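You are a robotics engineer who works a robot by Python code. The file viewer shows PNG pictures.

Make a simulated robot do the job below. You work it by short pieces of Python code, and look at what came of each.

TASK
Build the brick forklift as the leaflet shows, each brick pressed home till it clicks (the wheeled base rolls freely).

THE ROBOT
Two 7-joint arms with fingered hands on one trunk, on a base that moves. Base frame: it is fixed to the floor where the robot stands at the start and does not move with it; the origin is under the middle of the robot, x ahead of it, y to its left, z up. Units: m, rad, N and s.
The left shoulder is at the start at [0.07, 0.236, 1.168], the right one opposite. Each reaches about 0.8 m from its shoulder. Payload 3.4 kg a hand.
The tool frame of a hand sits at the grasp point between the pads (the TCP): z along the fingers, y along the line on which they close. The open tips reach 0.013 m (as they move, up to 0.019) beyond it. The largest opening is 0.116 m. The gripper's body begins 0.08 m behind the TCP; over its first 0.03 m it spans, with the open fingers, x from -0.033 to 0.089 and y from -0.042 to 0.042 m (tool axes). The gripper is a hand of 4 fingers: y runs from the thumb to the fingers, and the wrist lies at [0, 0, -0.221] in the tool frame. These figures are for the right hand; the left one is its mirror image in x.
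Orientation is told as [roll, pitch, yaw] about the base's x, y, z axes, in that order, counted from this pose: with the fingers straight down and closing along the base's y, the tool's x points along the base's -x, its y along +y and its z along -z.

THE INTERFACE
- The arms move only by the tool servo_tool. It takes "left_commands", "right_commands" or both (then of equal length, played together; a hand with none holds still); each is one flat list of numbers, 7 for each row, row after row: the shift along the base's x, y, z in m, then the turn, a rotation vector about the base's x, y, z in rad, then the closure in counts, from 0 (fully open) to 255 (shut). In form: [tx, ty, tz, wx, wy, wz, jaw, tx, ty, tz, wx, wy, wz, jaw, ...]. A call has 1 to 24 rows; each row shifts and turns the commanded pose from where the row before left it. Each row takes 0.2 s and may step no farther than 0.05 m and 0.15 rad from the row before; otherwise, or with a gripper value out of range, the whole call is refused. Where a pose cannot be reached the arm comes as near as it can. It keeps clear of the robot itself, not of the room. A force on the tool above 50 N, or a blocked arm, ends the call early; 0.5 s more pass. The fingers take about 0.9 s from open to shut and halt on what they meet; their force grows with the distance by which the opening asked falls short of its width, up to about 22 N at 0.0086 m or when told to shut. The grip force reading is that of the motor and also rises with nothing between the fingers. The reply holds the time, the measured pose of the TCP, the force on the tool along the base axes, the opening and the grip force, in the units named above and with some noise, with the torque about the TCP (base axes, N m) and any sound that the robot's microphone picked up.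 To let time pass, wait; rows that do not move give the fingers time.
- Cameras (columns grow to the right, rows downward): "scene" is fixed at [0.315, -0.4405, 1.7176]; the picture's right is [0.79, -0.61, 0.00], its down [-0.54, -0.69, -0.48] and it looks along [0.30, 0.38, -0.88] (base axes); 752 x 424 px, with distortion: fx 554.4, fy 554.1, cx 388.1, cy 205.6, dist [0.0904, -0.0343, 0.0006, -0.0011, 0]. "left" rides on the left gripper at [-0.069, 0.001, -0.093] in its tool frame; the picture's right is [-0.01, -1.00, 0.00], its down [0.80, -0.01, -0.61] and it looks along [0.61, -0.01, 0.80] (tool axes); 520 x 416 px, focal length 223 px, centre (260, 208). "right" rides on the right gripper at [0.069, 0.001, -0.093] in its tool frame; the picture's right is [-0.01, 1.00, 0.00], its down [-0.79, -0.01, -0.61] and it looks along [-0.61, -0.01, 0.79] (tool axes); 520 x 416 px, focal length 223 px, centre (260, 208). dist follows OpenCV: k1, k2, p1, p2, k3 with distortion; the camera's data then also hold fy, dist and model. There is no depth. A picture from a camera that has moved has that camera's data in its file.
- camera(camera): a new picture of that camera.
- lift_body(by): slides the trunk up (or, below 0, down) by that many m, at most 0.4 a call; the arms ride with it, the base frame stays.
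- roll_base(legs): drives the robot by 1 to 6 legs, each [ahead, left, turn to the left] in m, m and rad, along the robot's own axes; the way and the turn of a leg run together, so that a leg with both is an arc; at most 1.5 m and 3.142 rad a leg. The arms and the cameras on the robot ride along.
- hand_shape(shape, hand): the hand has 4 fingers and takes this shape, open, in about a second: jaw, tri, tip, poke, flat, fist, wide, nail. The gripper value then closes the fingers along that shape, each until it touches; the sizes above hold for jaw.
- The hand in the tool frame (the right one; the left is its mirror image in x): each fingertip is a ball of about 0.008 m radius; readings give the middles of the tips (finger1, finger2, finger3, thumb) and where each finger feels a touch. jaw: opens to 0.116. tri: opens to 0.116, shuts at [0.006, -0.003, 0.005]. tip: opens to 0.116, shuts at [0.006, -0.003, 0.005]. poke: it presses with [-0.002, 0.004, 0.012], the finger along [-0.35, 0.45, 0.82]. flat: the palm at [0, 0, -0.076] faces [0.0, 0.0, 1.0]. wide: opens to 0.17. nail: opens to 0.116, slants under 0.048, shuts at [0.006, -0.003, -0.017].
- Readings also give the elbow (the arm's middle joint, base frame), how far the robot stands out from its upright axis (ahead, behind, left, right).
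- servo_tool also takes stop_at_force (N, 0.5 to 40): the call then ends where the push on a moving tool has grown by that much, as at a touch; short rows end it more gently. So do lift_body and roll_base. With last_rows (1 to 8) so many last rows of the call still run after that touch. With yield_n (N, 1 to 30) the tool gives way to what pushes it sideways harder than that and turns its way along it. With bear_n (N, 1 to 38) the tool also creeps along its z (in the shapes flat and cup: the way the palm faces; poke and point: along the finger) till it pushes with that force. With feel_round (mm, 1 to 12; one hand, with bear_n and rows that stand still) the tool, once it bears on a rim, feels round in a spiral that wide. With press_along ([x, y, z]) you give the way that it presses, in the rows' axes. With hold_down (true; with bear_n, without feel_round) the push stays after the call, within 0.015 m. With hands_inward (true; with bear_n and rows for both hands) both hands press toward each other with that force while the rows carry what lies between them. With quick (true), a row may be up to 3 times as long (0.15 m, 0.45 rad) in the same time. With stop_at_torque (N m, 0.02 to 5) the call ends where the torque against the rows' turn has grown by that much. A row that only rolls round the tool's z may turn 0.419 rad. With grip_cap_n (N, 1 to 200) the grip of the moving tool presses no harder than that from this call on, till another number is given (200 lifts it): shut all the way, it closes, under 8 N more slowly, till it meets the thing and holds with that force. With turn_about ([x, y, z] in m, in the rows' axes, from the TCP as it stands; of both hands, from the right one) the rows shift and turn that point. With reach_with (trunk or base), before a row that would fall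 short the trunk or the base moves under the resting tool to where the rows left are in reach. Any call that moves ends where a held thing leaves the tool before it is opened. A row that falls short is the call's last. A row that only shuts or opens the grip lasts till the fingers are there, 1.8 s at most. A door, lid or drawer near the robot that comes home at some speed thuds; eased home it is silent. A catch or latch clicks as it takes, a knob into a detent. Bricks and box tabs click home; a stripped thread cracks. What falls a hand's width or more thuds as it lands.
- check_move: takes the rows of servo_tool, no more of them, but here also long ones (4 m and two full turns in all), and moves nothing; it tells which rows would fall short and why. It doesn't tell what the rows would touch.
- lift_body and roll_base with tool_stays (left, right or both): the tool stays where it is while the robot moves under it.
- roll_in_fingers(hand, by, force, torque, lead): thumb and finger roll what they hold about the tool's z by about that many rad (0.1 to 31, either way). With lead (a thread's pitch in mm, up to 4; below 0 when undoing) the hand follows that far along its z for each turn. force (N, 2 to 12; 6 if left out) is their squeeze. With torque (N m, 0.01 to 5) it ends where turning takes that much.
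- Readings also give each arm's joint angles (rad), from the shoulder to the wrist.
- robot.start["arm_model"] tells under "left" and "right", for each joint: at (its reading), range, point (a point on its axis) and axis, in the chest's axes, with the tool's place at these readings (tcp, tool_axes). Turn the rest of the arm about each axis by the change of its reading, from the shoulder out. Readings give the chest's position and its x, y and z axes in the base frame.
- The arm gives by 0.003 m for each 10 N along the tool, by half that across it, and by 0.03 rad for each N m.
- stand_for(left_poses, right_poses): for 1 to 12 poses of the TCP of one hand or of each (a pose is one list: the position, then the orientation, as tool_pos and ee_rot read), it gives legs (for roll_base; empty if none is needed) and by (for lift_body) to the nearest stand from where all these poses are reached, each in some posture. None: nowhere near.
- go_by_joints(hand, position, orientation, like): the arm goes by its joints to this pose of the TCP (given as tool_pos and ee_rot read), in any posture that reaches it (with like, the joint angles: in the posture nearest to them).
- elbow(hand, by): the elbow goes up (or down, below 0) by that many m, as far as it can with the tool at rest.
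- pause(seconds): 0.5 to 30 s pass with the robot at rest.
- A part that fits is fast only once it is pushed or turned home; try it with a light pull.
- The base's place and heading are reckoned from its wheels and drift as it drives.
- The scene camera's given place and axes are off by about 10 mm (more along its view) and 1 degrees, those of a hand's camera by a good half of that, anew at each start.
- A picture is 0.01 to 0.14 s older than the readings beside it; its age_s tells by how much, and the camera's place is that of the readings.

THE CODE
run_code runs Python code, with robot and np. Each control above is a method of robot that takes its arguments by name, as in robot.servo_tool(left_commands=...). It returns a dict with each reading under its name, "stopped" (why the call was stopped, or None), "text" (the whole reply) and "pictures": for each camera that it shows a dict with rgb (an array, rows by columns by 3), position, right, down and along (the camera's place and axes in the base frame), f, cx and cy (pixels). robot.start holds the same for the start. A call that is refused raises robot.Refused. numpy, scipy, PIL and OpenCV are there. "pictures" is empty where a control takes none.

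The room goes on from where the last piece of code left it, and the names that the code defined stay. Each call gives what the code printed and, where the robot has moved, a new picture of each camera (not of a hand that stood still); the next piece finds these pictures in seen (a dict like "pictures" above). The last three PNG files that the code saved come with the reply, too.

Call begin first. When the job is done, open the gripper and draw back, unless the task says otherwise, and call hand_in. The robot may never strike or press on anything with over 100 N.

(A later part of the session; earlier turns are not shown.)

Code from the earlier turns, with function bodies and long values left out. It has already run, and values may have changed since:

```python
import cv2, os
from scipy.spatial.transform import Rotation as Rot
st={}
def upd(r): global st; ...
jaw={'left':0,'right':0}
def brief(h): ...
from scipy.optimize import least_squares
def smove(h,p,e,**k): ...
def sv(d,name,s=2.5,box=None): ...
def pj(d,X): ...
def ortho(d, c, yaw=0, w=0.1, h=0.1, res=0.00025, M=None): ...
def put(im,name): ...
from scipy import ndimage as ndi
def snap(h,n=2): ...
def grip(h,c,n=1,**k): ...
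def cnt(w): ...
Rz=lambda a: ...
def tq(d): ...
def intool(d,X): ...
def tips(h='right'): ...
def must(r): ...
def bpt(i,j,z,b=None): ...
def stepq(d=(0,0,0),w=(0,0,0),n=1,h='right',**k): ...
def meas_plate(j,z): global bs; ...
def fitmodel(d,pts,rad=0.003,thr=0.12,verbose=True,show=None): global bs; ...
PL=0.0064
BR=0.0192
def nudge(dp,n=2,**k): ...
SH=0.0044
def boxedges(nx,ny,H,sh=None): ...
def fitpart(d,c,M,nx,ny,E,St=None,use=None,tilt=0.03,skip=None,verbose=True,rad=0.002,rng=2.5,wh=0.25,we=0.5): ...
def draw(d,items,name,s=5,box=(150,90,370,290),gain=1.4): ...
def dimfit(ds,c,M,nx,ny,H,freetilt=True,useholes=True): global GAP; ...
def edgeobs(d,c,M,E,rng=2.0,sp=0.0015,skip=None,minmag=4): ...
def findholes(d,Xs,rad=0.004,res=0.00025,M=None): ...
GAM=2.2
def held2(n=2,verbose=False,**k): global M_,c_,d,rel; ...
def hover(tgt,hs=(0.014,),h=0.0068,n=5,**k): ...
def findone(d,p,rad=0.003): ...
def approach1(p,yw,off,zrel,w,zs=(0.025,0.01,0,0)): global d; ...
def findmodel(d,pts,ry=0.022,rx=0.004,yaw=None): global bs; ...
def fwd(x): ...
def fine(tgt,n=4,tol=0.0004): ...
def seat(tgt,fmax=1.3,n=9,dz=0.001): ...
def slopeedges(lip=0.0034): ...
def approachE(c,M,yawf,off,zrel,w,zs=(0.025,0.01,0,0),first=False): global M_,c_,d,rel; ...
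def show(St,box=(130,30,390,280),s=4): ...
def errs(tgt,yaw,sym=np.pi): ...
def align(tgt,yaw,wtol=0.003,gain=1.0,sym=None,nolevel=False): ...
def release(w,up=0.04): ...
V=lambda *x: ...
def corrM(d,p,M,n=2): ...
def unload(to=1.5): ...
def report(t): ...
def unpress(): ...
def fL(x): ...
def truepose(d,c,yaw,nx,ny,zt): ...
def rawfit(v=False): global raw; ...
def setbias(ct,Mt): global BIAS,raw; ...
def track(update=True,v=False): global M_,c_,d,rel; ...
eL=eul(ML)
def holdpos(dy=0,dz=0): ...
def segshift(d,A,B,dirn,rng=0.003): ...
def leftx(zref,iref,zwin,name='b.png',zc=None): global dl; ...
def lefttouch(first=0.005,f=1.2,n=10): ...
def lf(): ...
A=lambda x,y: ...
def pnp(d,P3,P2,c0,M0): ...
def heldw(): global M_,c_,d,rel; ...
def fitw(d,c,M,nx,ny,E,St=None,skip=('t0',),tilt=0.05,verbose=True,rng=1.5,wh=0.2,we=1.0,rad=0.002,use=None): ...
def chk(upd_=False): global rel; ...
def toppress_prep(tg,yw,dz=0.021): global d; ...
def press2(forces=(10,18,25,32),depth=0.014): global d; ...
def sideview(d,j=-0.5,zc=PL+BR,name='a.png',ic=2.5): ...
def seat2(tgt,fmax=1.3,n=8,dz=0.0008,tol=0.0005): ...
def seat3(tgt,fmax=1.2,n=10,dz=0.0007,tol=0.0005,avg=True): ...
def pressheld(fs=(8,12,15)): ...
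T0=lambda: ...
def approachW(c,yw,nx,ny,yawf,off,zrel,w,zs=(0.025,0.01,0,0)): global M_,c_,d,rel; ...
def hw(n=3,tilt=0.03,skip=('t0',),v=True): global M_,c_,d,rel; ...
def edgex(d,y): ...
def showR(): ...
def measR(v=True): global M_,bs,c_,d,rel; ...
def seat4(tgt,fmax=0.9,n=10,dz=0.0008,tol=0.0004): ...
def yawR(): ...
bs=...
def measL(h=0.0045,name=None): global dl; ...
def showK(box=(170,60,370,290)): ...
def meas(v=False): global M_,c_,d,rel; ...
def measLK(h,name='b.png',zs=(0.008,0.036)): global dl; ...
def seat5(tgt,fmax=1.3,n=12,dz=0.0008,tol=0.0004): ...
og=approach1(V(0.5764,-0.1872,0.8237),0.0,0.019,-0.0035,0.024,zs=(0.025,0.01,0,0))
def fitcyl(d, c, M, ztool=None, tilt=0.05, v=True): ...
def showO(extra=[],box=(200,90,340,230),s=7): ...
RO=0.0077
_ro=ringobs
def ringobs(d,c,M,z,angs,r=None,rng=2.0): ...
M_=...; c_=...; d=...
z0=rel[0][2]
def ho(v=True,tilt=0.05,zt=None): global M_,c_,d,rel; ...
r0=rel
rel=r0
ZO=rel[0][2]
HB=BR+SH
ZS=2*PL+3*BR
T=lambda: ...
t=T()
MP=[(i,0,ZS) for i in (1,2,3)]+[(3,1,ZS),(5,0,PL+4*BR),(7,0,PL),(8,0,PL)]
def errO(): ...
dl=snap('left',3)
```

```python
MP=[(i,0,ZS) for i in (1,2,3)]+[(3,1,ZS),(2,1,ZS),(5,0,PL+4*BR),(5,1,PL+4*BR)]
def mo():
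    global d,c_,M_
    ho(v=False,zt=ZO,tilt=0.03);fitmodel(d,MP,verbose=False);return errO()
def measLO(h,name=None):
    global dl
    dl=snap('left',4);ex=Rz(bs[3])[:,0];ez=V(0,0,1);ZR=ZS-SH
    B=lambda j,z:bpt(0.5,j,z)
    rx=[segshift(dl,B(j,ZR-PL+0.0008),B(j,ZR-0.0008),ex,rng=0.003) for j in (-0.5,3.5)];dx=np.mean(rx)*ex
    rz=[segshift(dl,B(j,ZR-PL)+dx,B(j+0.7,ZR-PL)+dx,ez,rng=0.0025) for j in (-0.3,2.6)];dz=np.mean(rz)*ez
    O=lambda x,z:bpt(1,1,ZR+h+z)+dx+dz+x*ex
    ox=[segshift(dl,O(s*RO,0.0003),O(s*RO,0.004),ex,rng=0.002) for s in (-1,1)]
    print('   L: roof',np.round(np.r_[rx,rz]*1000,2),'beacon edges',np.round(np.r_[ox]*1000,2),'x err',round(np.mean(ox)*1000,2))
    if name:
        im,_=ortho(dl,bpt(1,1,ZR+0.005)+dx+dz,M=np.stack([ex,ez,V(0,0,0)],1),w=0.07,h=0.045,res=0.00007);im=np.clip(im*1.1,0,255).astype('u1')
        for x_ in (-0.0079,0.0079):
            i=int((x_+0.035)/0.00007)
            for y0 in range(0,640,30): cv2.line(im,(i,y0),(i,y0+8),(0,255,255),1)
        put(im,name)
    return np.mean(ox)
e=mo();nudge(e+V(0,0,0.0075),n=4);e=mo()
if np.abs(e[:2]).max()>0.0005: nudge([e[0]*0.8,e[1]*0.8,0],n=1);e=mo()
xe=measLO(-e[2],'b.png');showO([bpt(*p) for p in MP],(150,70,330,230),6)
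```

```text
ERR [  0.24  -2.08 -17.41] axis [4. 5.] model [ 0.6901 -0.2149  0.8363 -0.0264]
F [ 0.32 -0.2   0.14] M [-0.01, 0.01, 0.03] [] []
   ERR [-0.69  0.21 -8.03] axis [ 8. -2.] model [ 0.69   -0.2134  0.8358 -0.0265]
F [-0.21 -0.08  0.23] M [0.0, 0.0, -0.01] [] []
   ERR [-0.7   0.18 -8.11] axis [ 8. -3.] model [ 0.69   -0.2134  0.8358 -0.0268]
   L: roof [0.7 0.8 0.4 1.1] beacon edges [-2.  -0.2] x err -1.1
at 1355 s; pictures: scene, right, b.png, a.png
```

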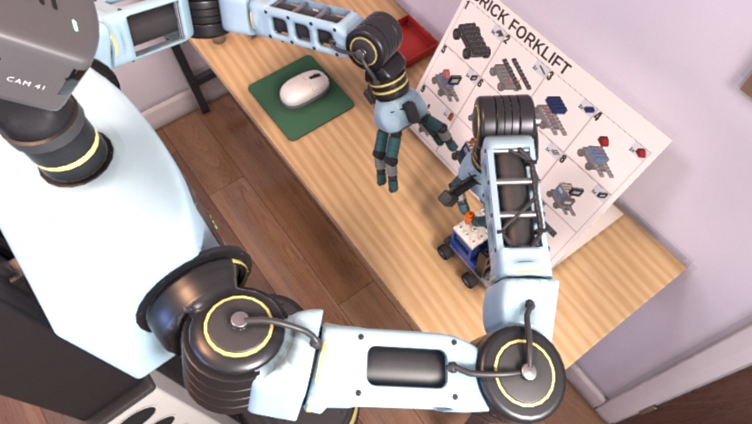

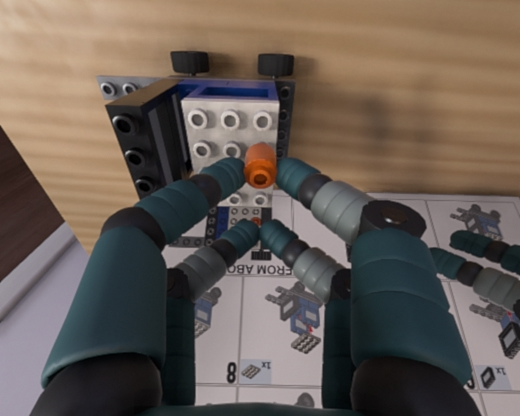

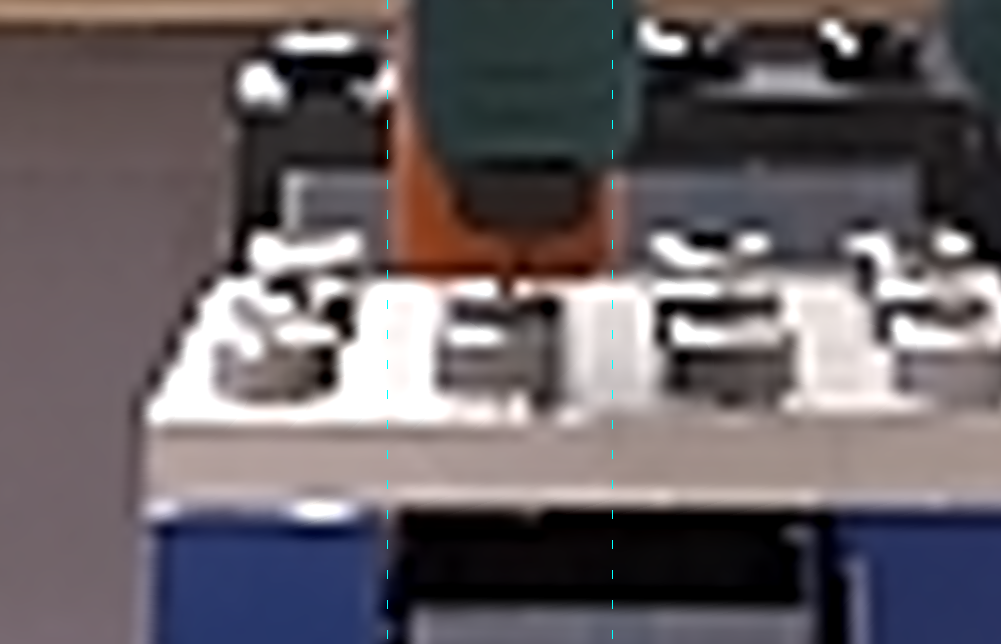

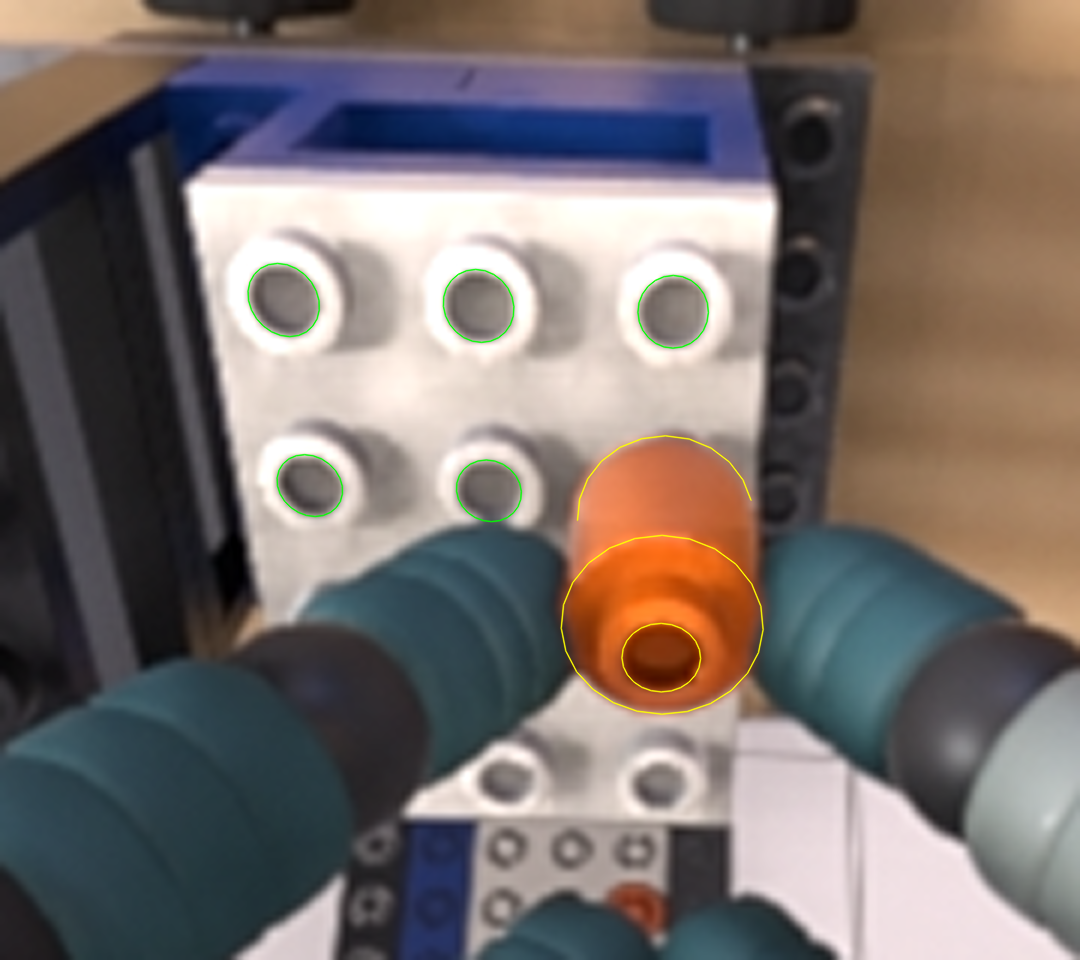

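```python
MP=[(i,0,ZS) for i in (1,2,3)]+[(3,1,ZS),(1,3,ZS),(5,0,PL+4*BR),(5,1,PL+4*BR)]
e=mo()
for k in range(14):
    off=np.abs(e[:2]).max()>0.0004
    F=nudge([e[0]*0.7*off,e[1]*0.7*off,0 if (off and -0.0058<e[2]<-0.0043) else -0.0008],n=1);e=mo()
    if F[2]>1.0: break
xe=measLO(-e[2],'b.png');showO([bpt(*p) for p in MP],(150,70,330,230),6)
```

```text
ERR [-0.66  0.18 -8.24] axis [ 8. -3.] model [ 0.6901 -0.2134  0.8357 -0.0261]
F [-0.45 -0.23  0.53] M [0.03, -0.02, 0.01] [] []
   ERR [ 0.31  0.28 -7.58] axis [-2.  2.] model [ 0.6902 -0.2138  0.8359 -0.0275]
F [ 0.25  0.13 -0.17] M [0.02, -0.02, -0.02] [] []
   ERR [ 0.02  0.22 -6.83] axis [-3.  4.] model [ 0.6905 -0.2148  0.8365 -0.0276]
F [0.3  0.06 0.01] M [0.0, 0.0, -0.01] [] []
   ERR [-0.29  0.06 -5.94] axis [-2.  2.] model [ 0.6908 -0.214   0.8361 -0.027 ]
F [-0.25 -0.07 -0.24] M [0.0, 0.01, 0.0] [] []
   ERR [-0.53 -0.09 -5.3 ] axis [-1.  1.] model [ 0.6914 -0.2135  0.8364 -0.0266]
F [-0.13 -0.23 -0.27] M [-0.02, 0.01, 0.0] [] []
   ERR [-0.53 -0.08 -5.34] axis [-1.  1.] model [ 0.6914 -0.2135  0.8364 -0.0264]
F [-0.17 -0.07  0.1 ] M [-0.03, -0.02, 0.01] [] []
   ERR [ 0.63  0.63 -5.15] axis [-2.  3.] model [ 0.6911 -0.2144  0.8366 -0.0252]
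F [ 0.3   0.04 -0.08] M [0.0, 0.01, -0.03] [] []
   ERR [ 0.33  0.5  -4.36] axis [-2.  3.] model [ 0.6904 -0.2141  0.8366 -0.0259]
F [ 0.2  -0.06  0.18] M [-0.04, 0.01, -0.02] [] []
   ERR [ 0.06  0.32 -4.77] axis [-2.  1.] model [ 0.6904 -0.2141  0.8365 -0.0261]
F [-0.09  0.22  0.24] M [0.01, -0.01, -0.02] [] []
   ERR [ 0.42 -0.29 -4.02] axis [-10.   1.] model [ 0.6906 -0.2142  0.8363 -0.0269]
F [ 0.4  -0.33  0.36] M [0.0, 0.04, -0.01] [] []
   ERR [-0.35 -0.3  -3.29] axis [12.  1.] model [ 0.6909 -0.2146  0.836  -0.0266]
F [-0.11 -0.15  0.97] M [0.02, 0.02, 0.02] [] []
   ERR [-0.38 -0.29 -2.94] axis [31.  2.] model [ 0.6909 -0.2144  0.8359 -0.0263]
F [ 0.71 -0.05  2.69] M [-0.02, 0.05, 0.04] [] []
   ERR [-0.41 -0.34 -2.51] axis [-30.   2.] model [ 0.6909 -0.2142  0.8356 -0.0265]
   L: roof [ 0.2 -0.1  0.8  1.5] beacon edges [-0.5 -0.5] x err -0.5
at 1365 s; pictures: scene, right, b.png, a.png
```

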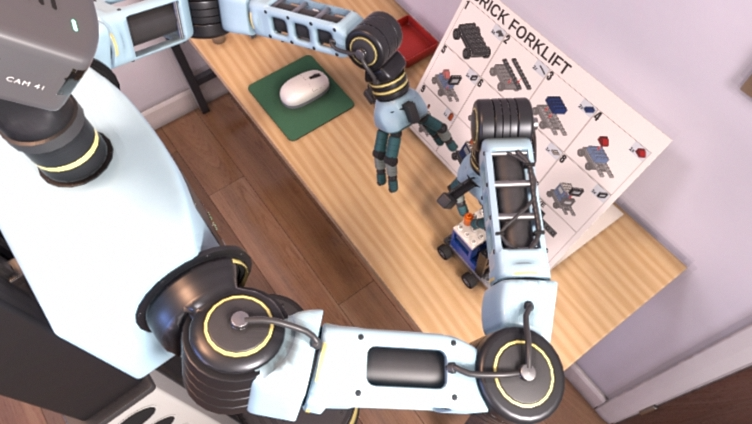

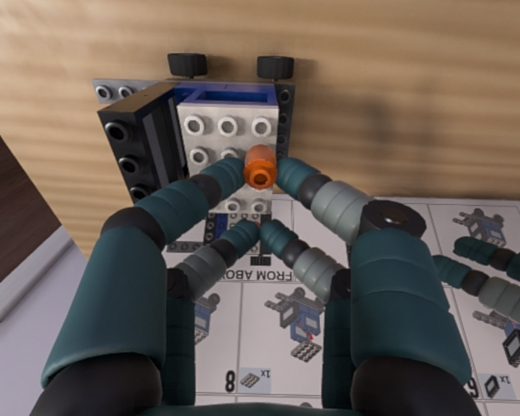

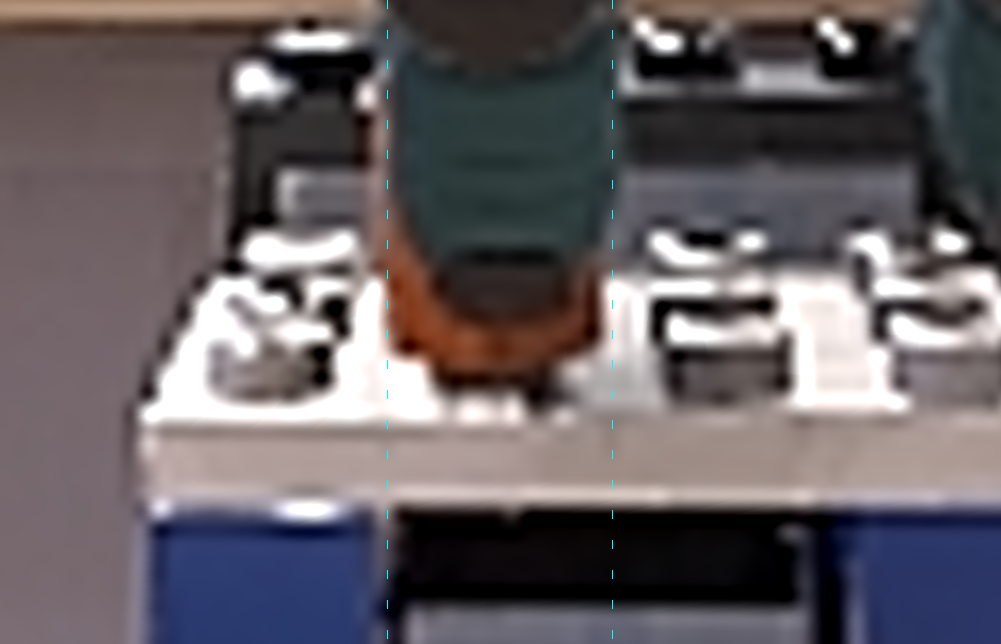

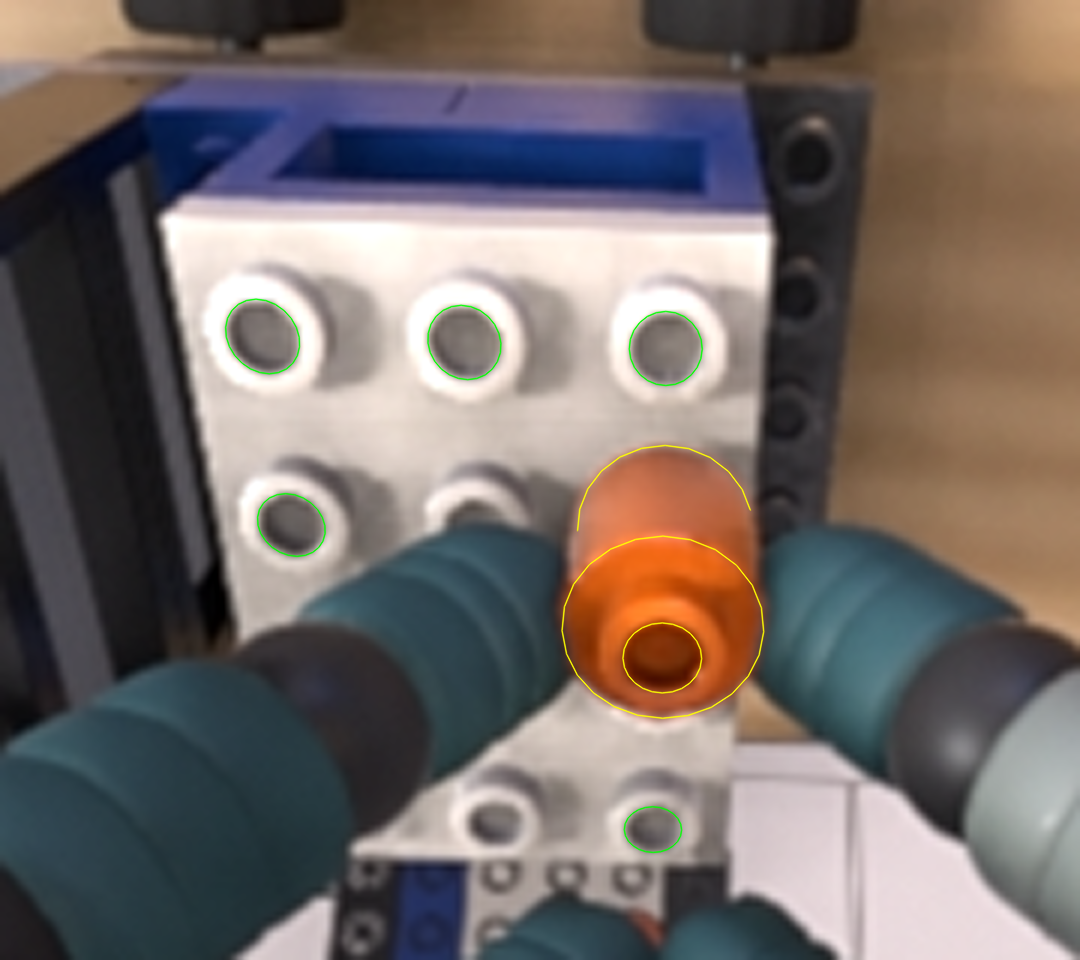

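```python
nudge([0.0006,0,0],n=1);e=mo()
for f in (4.5,7,10):
    r=stepq(n=6,bear_n=f);ck='click' in r['text'];e=mo()
    if ck or r['stopped'] or abs(M_[0,2])>0.12: break
    if abs(M_[0,2])>0.035: nudge([-M_[0,2]*0.017,0,0],n=1);e=mo()
print('click',ck,tips())
xe=measLO(0.0,'b.png');showO([bpt(*p) for p in MP],(150,70,330,230),6)
```

```text
F [0.13 0.1  3.97] M [0.03, 0.11, -0.01] [] []
   ERR [-0.42 -0.32 -2.27] axis [-11.   5.] model [ 0.691  -0.2138  0.8357 -0.0264]
right p=[ 0.7027 -0.1899  0.9239] e=[-0.007 -0.002 -0.001] F=[-0.6, -0.1, 3.6] M=[0.0, 0.07, 0.01] w=0.0086 g=3.9 ['right_mean force: [0.16, 0.09, 3.78]']
   ERR [-0.46 -0.32 -2.13] axis [6. 6.] model [ 0.6907 -0.2131  0.8356 -0.0266]
right p=[ 0.7027 -0.1892  0.9216] e=[-0.007 -0.002 -0.001] F=[0.3, 0.2, 4.8] M=[0.0, 0.08, 0.01] w=0.0086 g=4.3 ['right_mean force: [0.15, 0.08, 4.0]', 'heard: click']
   ERR [-0.47 -0.3   0.8 ] axis [21. -3.] model [ 0.6911 -0.2133  0.8365 -0.0274]
click True tips y [ 14.1   6.9  -7.8 -13.1] z [5.1 1.9 2.7 5. ]
   L: roof [-0.2 -1.2  0.7  1.4] beacon edges [ 0.4 -0.5] x err -0.05
at 1369 s; pictures: scene, right, b.png, a.png
```

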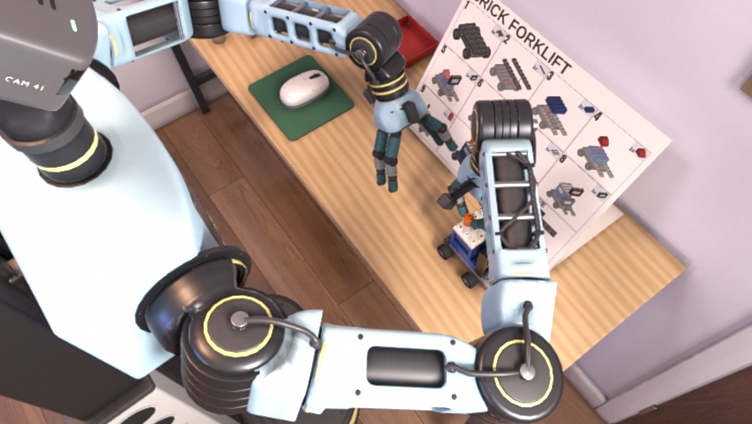

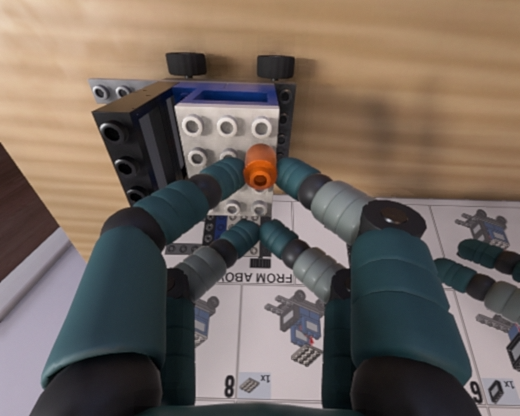

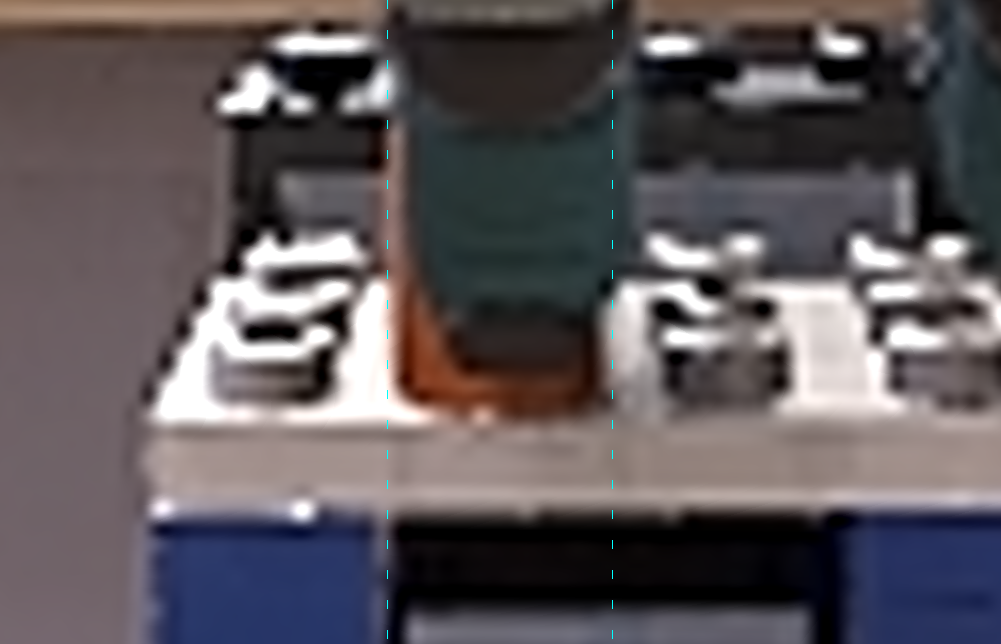

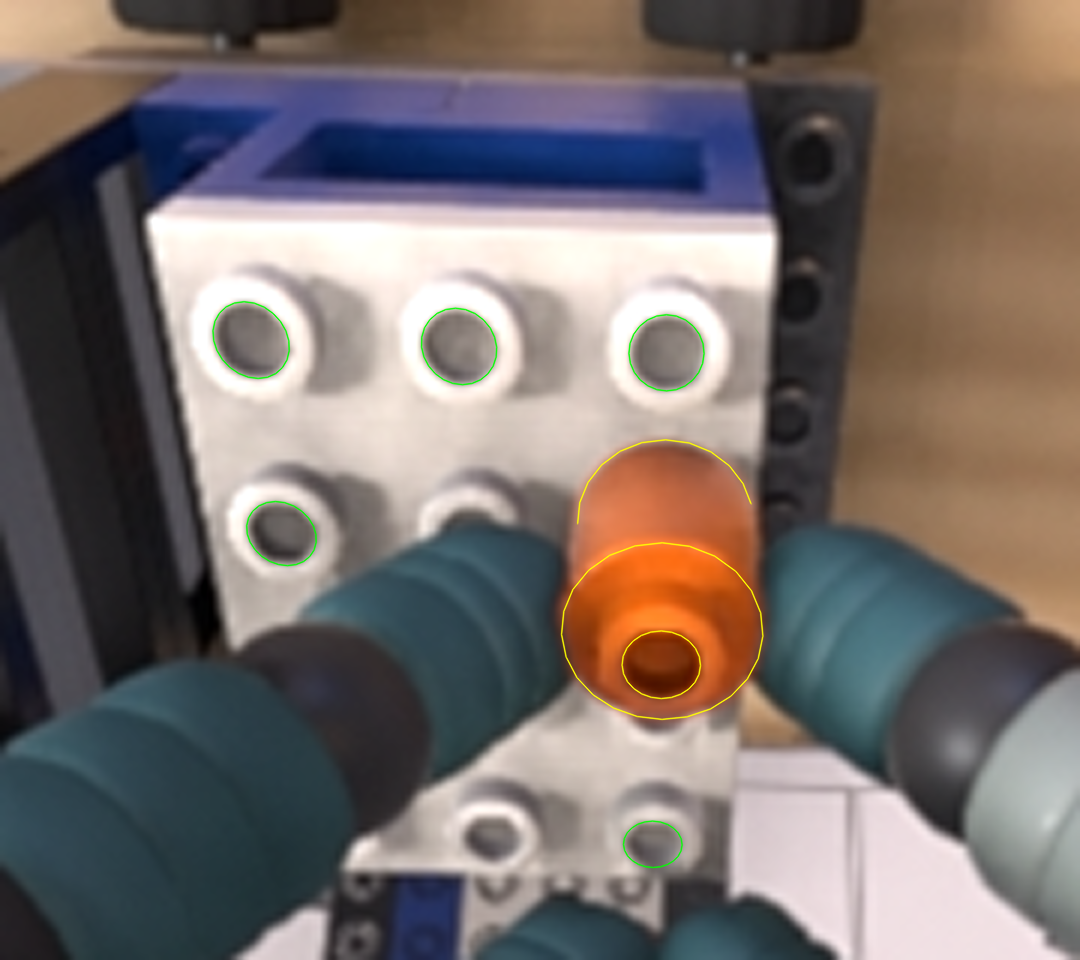

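```python
unload(0.8)
grip('right',cnt(0.014),2);grip('right',cnt(0.023),3,grip_cap_n=200)
must(stepq([0,0,0.04],n=8));grip('right',0,4)
must(smove('right',[0.62,-0.21,0.975],[0,-0.1,0]))
must(smove('right',[0.598,-0.215,0.885],[0,-0.15,0]));upd(robot.pause(seconds=1))
d=snap('right',4)
MS=[(0,j,0) for j in range(2)]+[(i,0,PL) for i in (6,7,8)]+[(4,0,PL+BR)]
findmodel(d,MS,ry=0.008,rx=0.004)
ey=Rz(bs[3])[:,1]
im,_=ortho(d,bpt(3.8,-0.5,0.035),M=np.stack([-ey,V(0,0,1),V(0,0,0)],1),w=0.18,h=0.17,res=0.00018);put(im*1.5,'a.png')
dl=snap('left',4);im,_=ortho(dl,bpt(0.5,1.5,0.03),M=np.stack([Rz(bs[3])[:,0],V(0,0,1),V(0,0,0)],1),w=0.13,h=0.16,res=0.00018);put(im*1.25,'b.png')
```

```text
F [-0.36, -0.62, 0.4]
right p=[ 0.7029 -0.1902  0.9622] e=[-0.007 -0.003 -0.001] F=[1.1, -0.7, -0.2] M=[0.01, -0.02, 0.02] w=0.0244 g=0.0 []
right p=[ 0.6212 -0.2105  0.9735] e=[ 0.006 -0.096 -0.001] F=[1.1, -0.7, -0.5] M=[0.02, 0.01, 0.02] w=0.1162 g=0.0 []
right p=[ 0.5974 -0.2148  0.8864] e=[-0.004 -0.151  0.   ] F=[-0.3, -0.2, -0.7] M=[0.02, 0.05, -0.01] w=0.1162 g=0.0 []
   shift [-1.6 -0.4] score 0.38721624 next 0.075957984
   model [ 0.6897 -0.2132  0.8365 -0.0185] n 5 / 6 rms 0.14
at 1383 s; pictures: scene, right, a.png, b.png
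```

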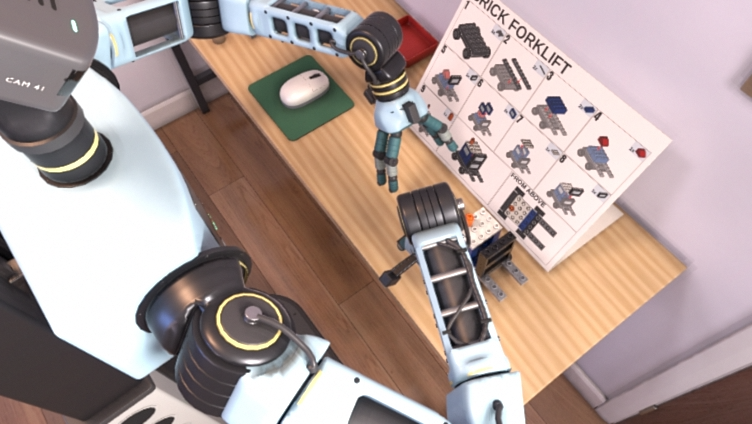

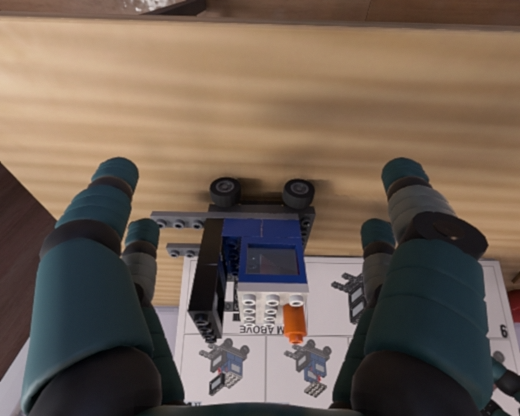

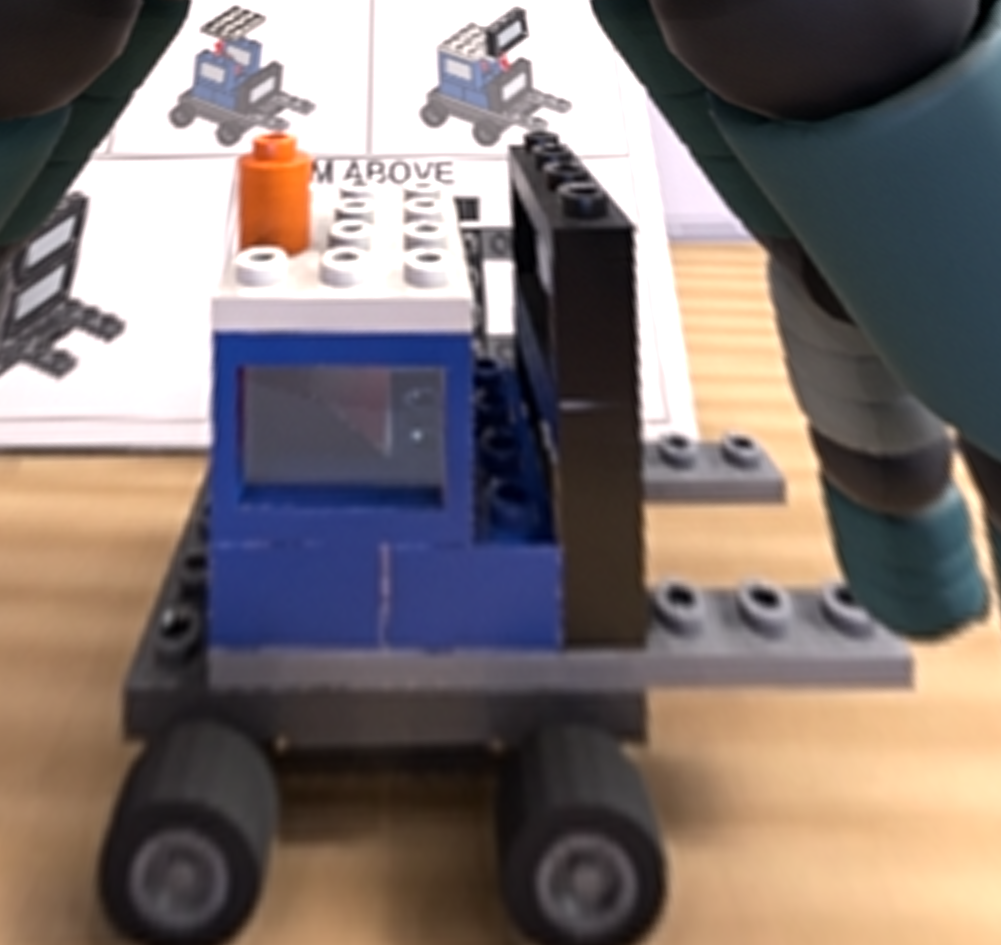

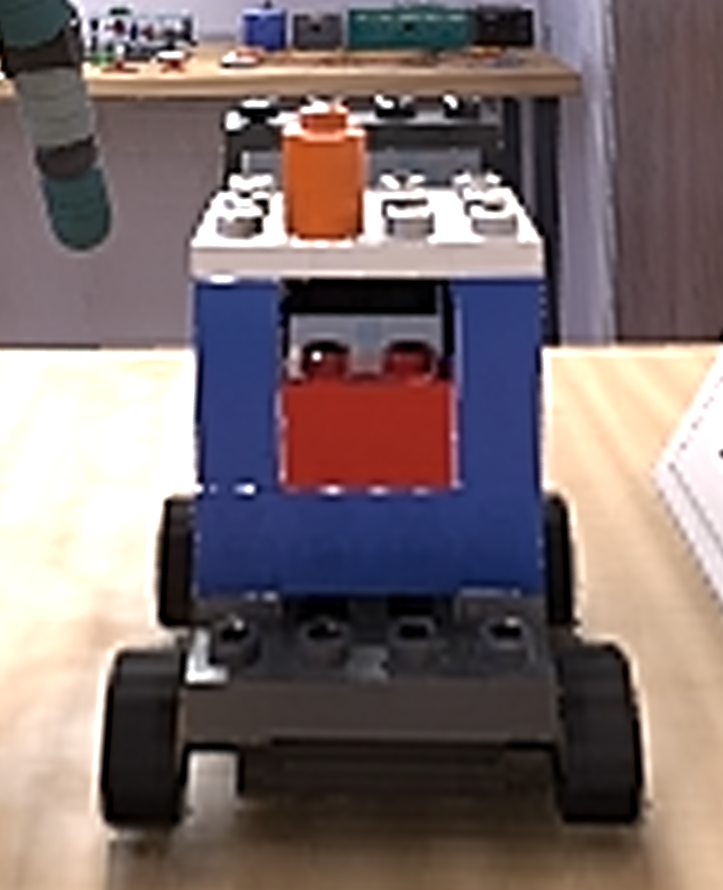

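```python
must(smove('left',[0.68,0.03,1.0],eL))
must(smove('left',[0.58,0.33,1.05],eL))
must(smove('right',[0.598,-0.215,0.99],[0,0,0]))
upd(robot.pause(seconds=0.5));d=snap('right',4)
im=np.clip(d['rgb']*1.25,0,255).astype('u1')[::-1,::-1];put(cv2.resize(im[0:330,110:410],None,fx=3.2,fy=3.2,interpolation=cv2.INTER_CUBIC),'a.png')
must(smove('right',[0.55,-0.48,1.03],[0,0,0]))
upd(robot.pause(seconds=2))
p=robot.camera(camera='scene')['pictures']['scene']['rgb'];put(cv2.resize(p[0:340,380:690],None,fx=3,fy=3,interpolation=cv2.INTER_CUBIC),'b.png')
print(brief('left'));print(brief('right'))
```

```text
left p=[0.6801 0.0279 1.    ] e=[0.002 0.524 1.572] F=[0.3, -0.4, -0.6] M=[-0.03, 0.03, 0.02] w=0.1161 g=0.1 []
left p=[0.5803 0.3338 1.0517] e=[-0.003  0.519  1.569] F=[-0.1, 0.2, -0.1] M=[-0.01, -0.02, 0.01] w=0.1161 g=0.0 []
right p=[ 0.6006 -0.2159  0.9901] e=[ 0.002 -0.006 -0.004] F=[0.5, 0.4, -0.1] M=[0.0, 0.04, 0.01] w=0.1162 g=0.0 []
right p=[ 0.5481 -0.4797  1.031 ] e=[ 0.001  0.004 -0.001] F=[0.4, -0.5, 0.2] M=[0.01, -0.01, 0.01] w=0.1162 g=0.0 []
left p=[0.58   0.3304 1.052 ] e=[-0.004  0.518  1.568] F=[0.2, 0.0, -0.1] M=[-0.02, 0.0, 0.02] w=0.1161 g=0.1
right p=[ 0.5485 -0.4795  1.0309] e=[ 0.001  0.004 -0.001] F=[0.4, 0.6, 0.0] M=[-0.03, -0.04, 0.0] w=0.1162 g=0.2
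at 1395 s; pictures: scene, right, left, a.png, b.png
```

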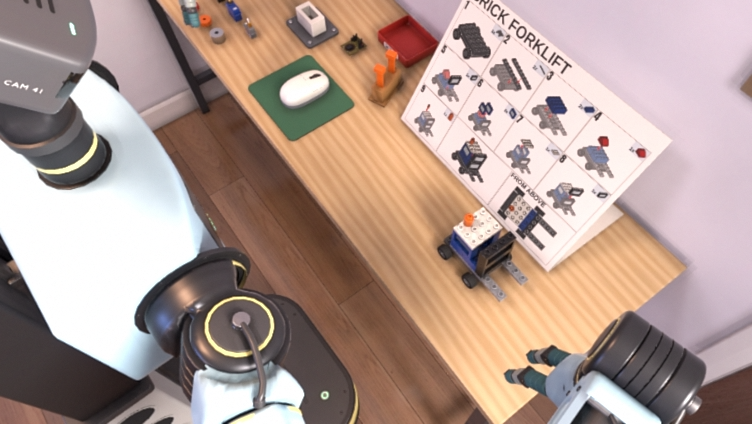

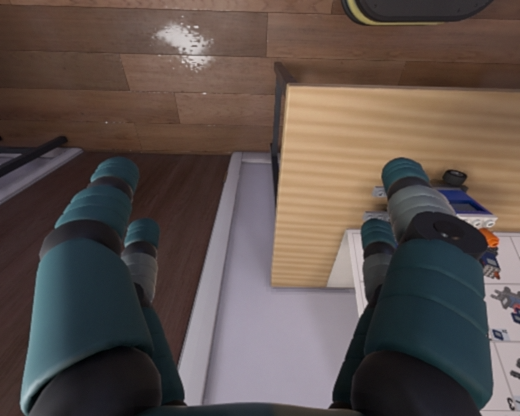

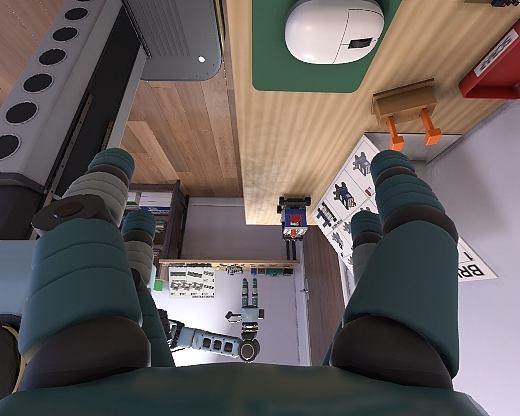

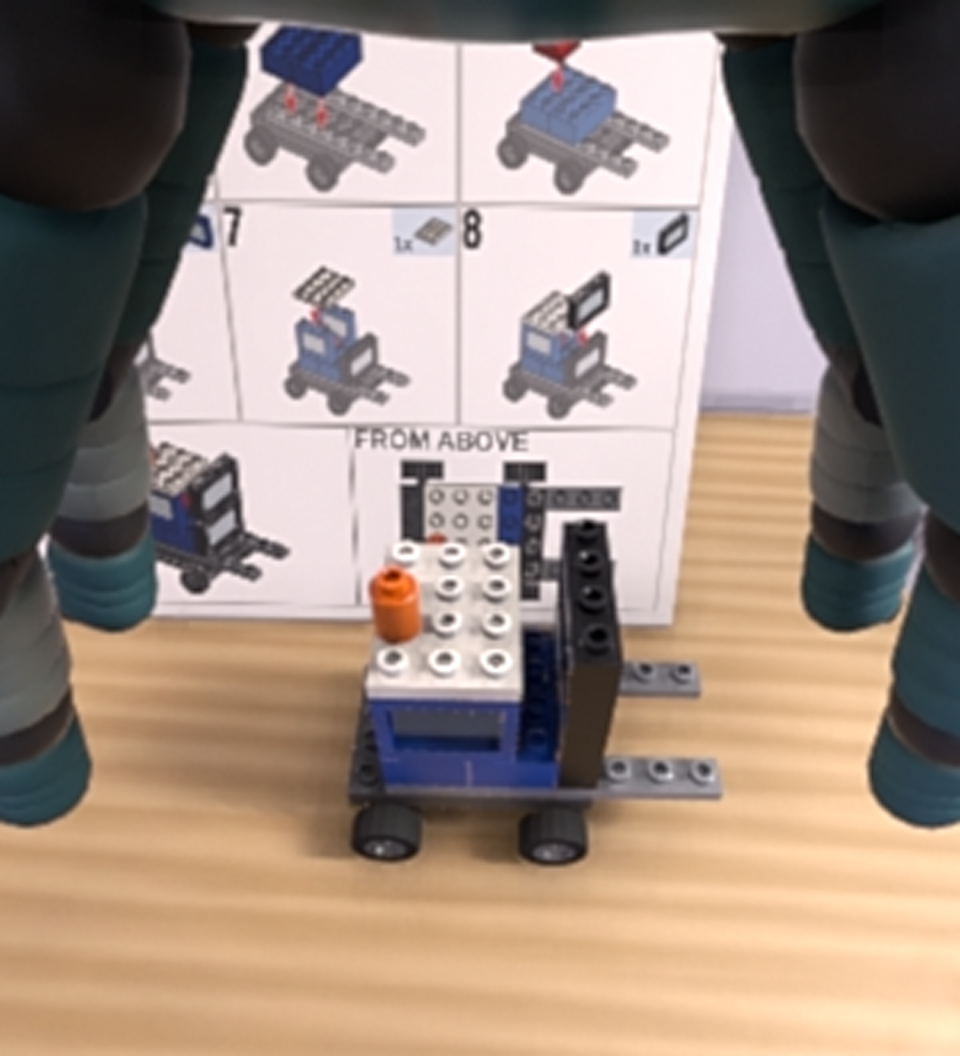

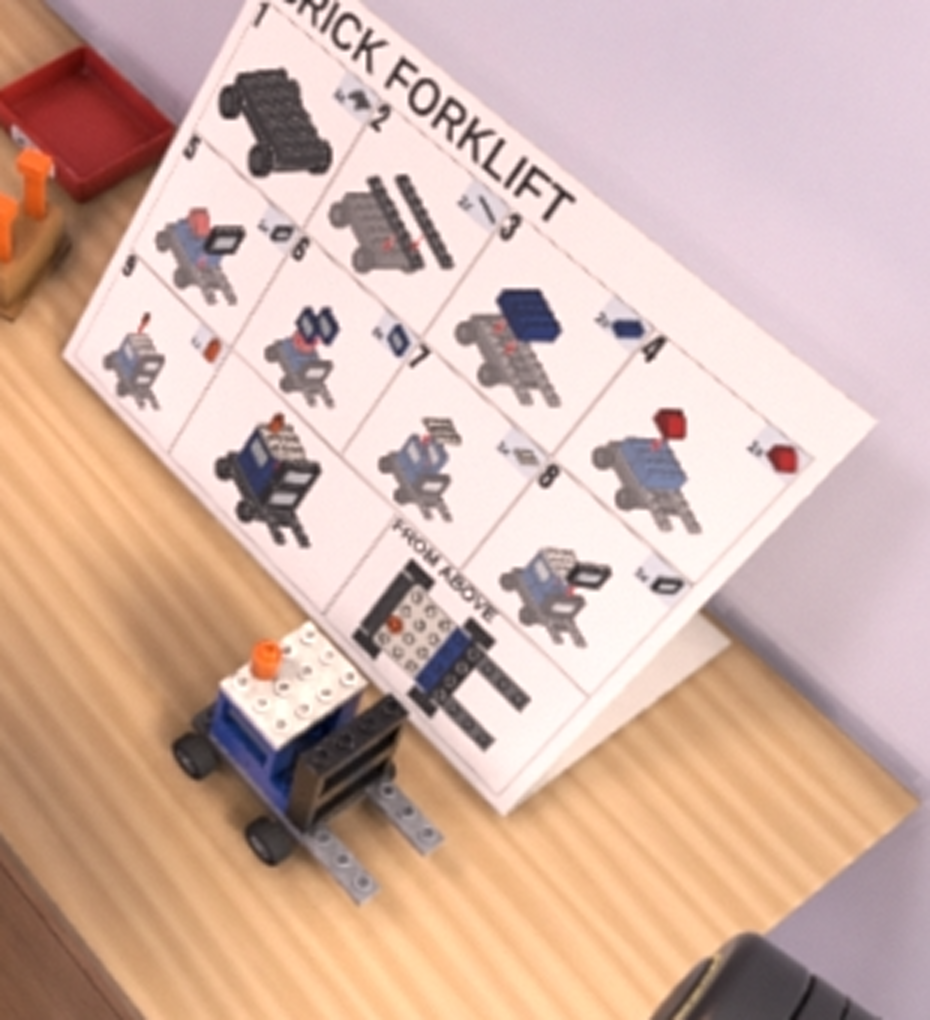

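Request:
hand_in()

```text
Handed in.
```

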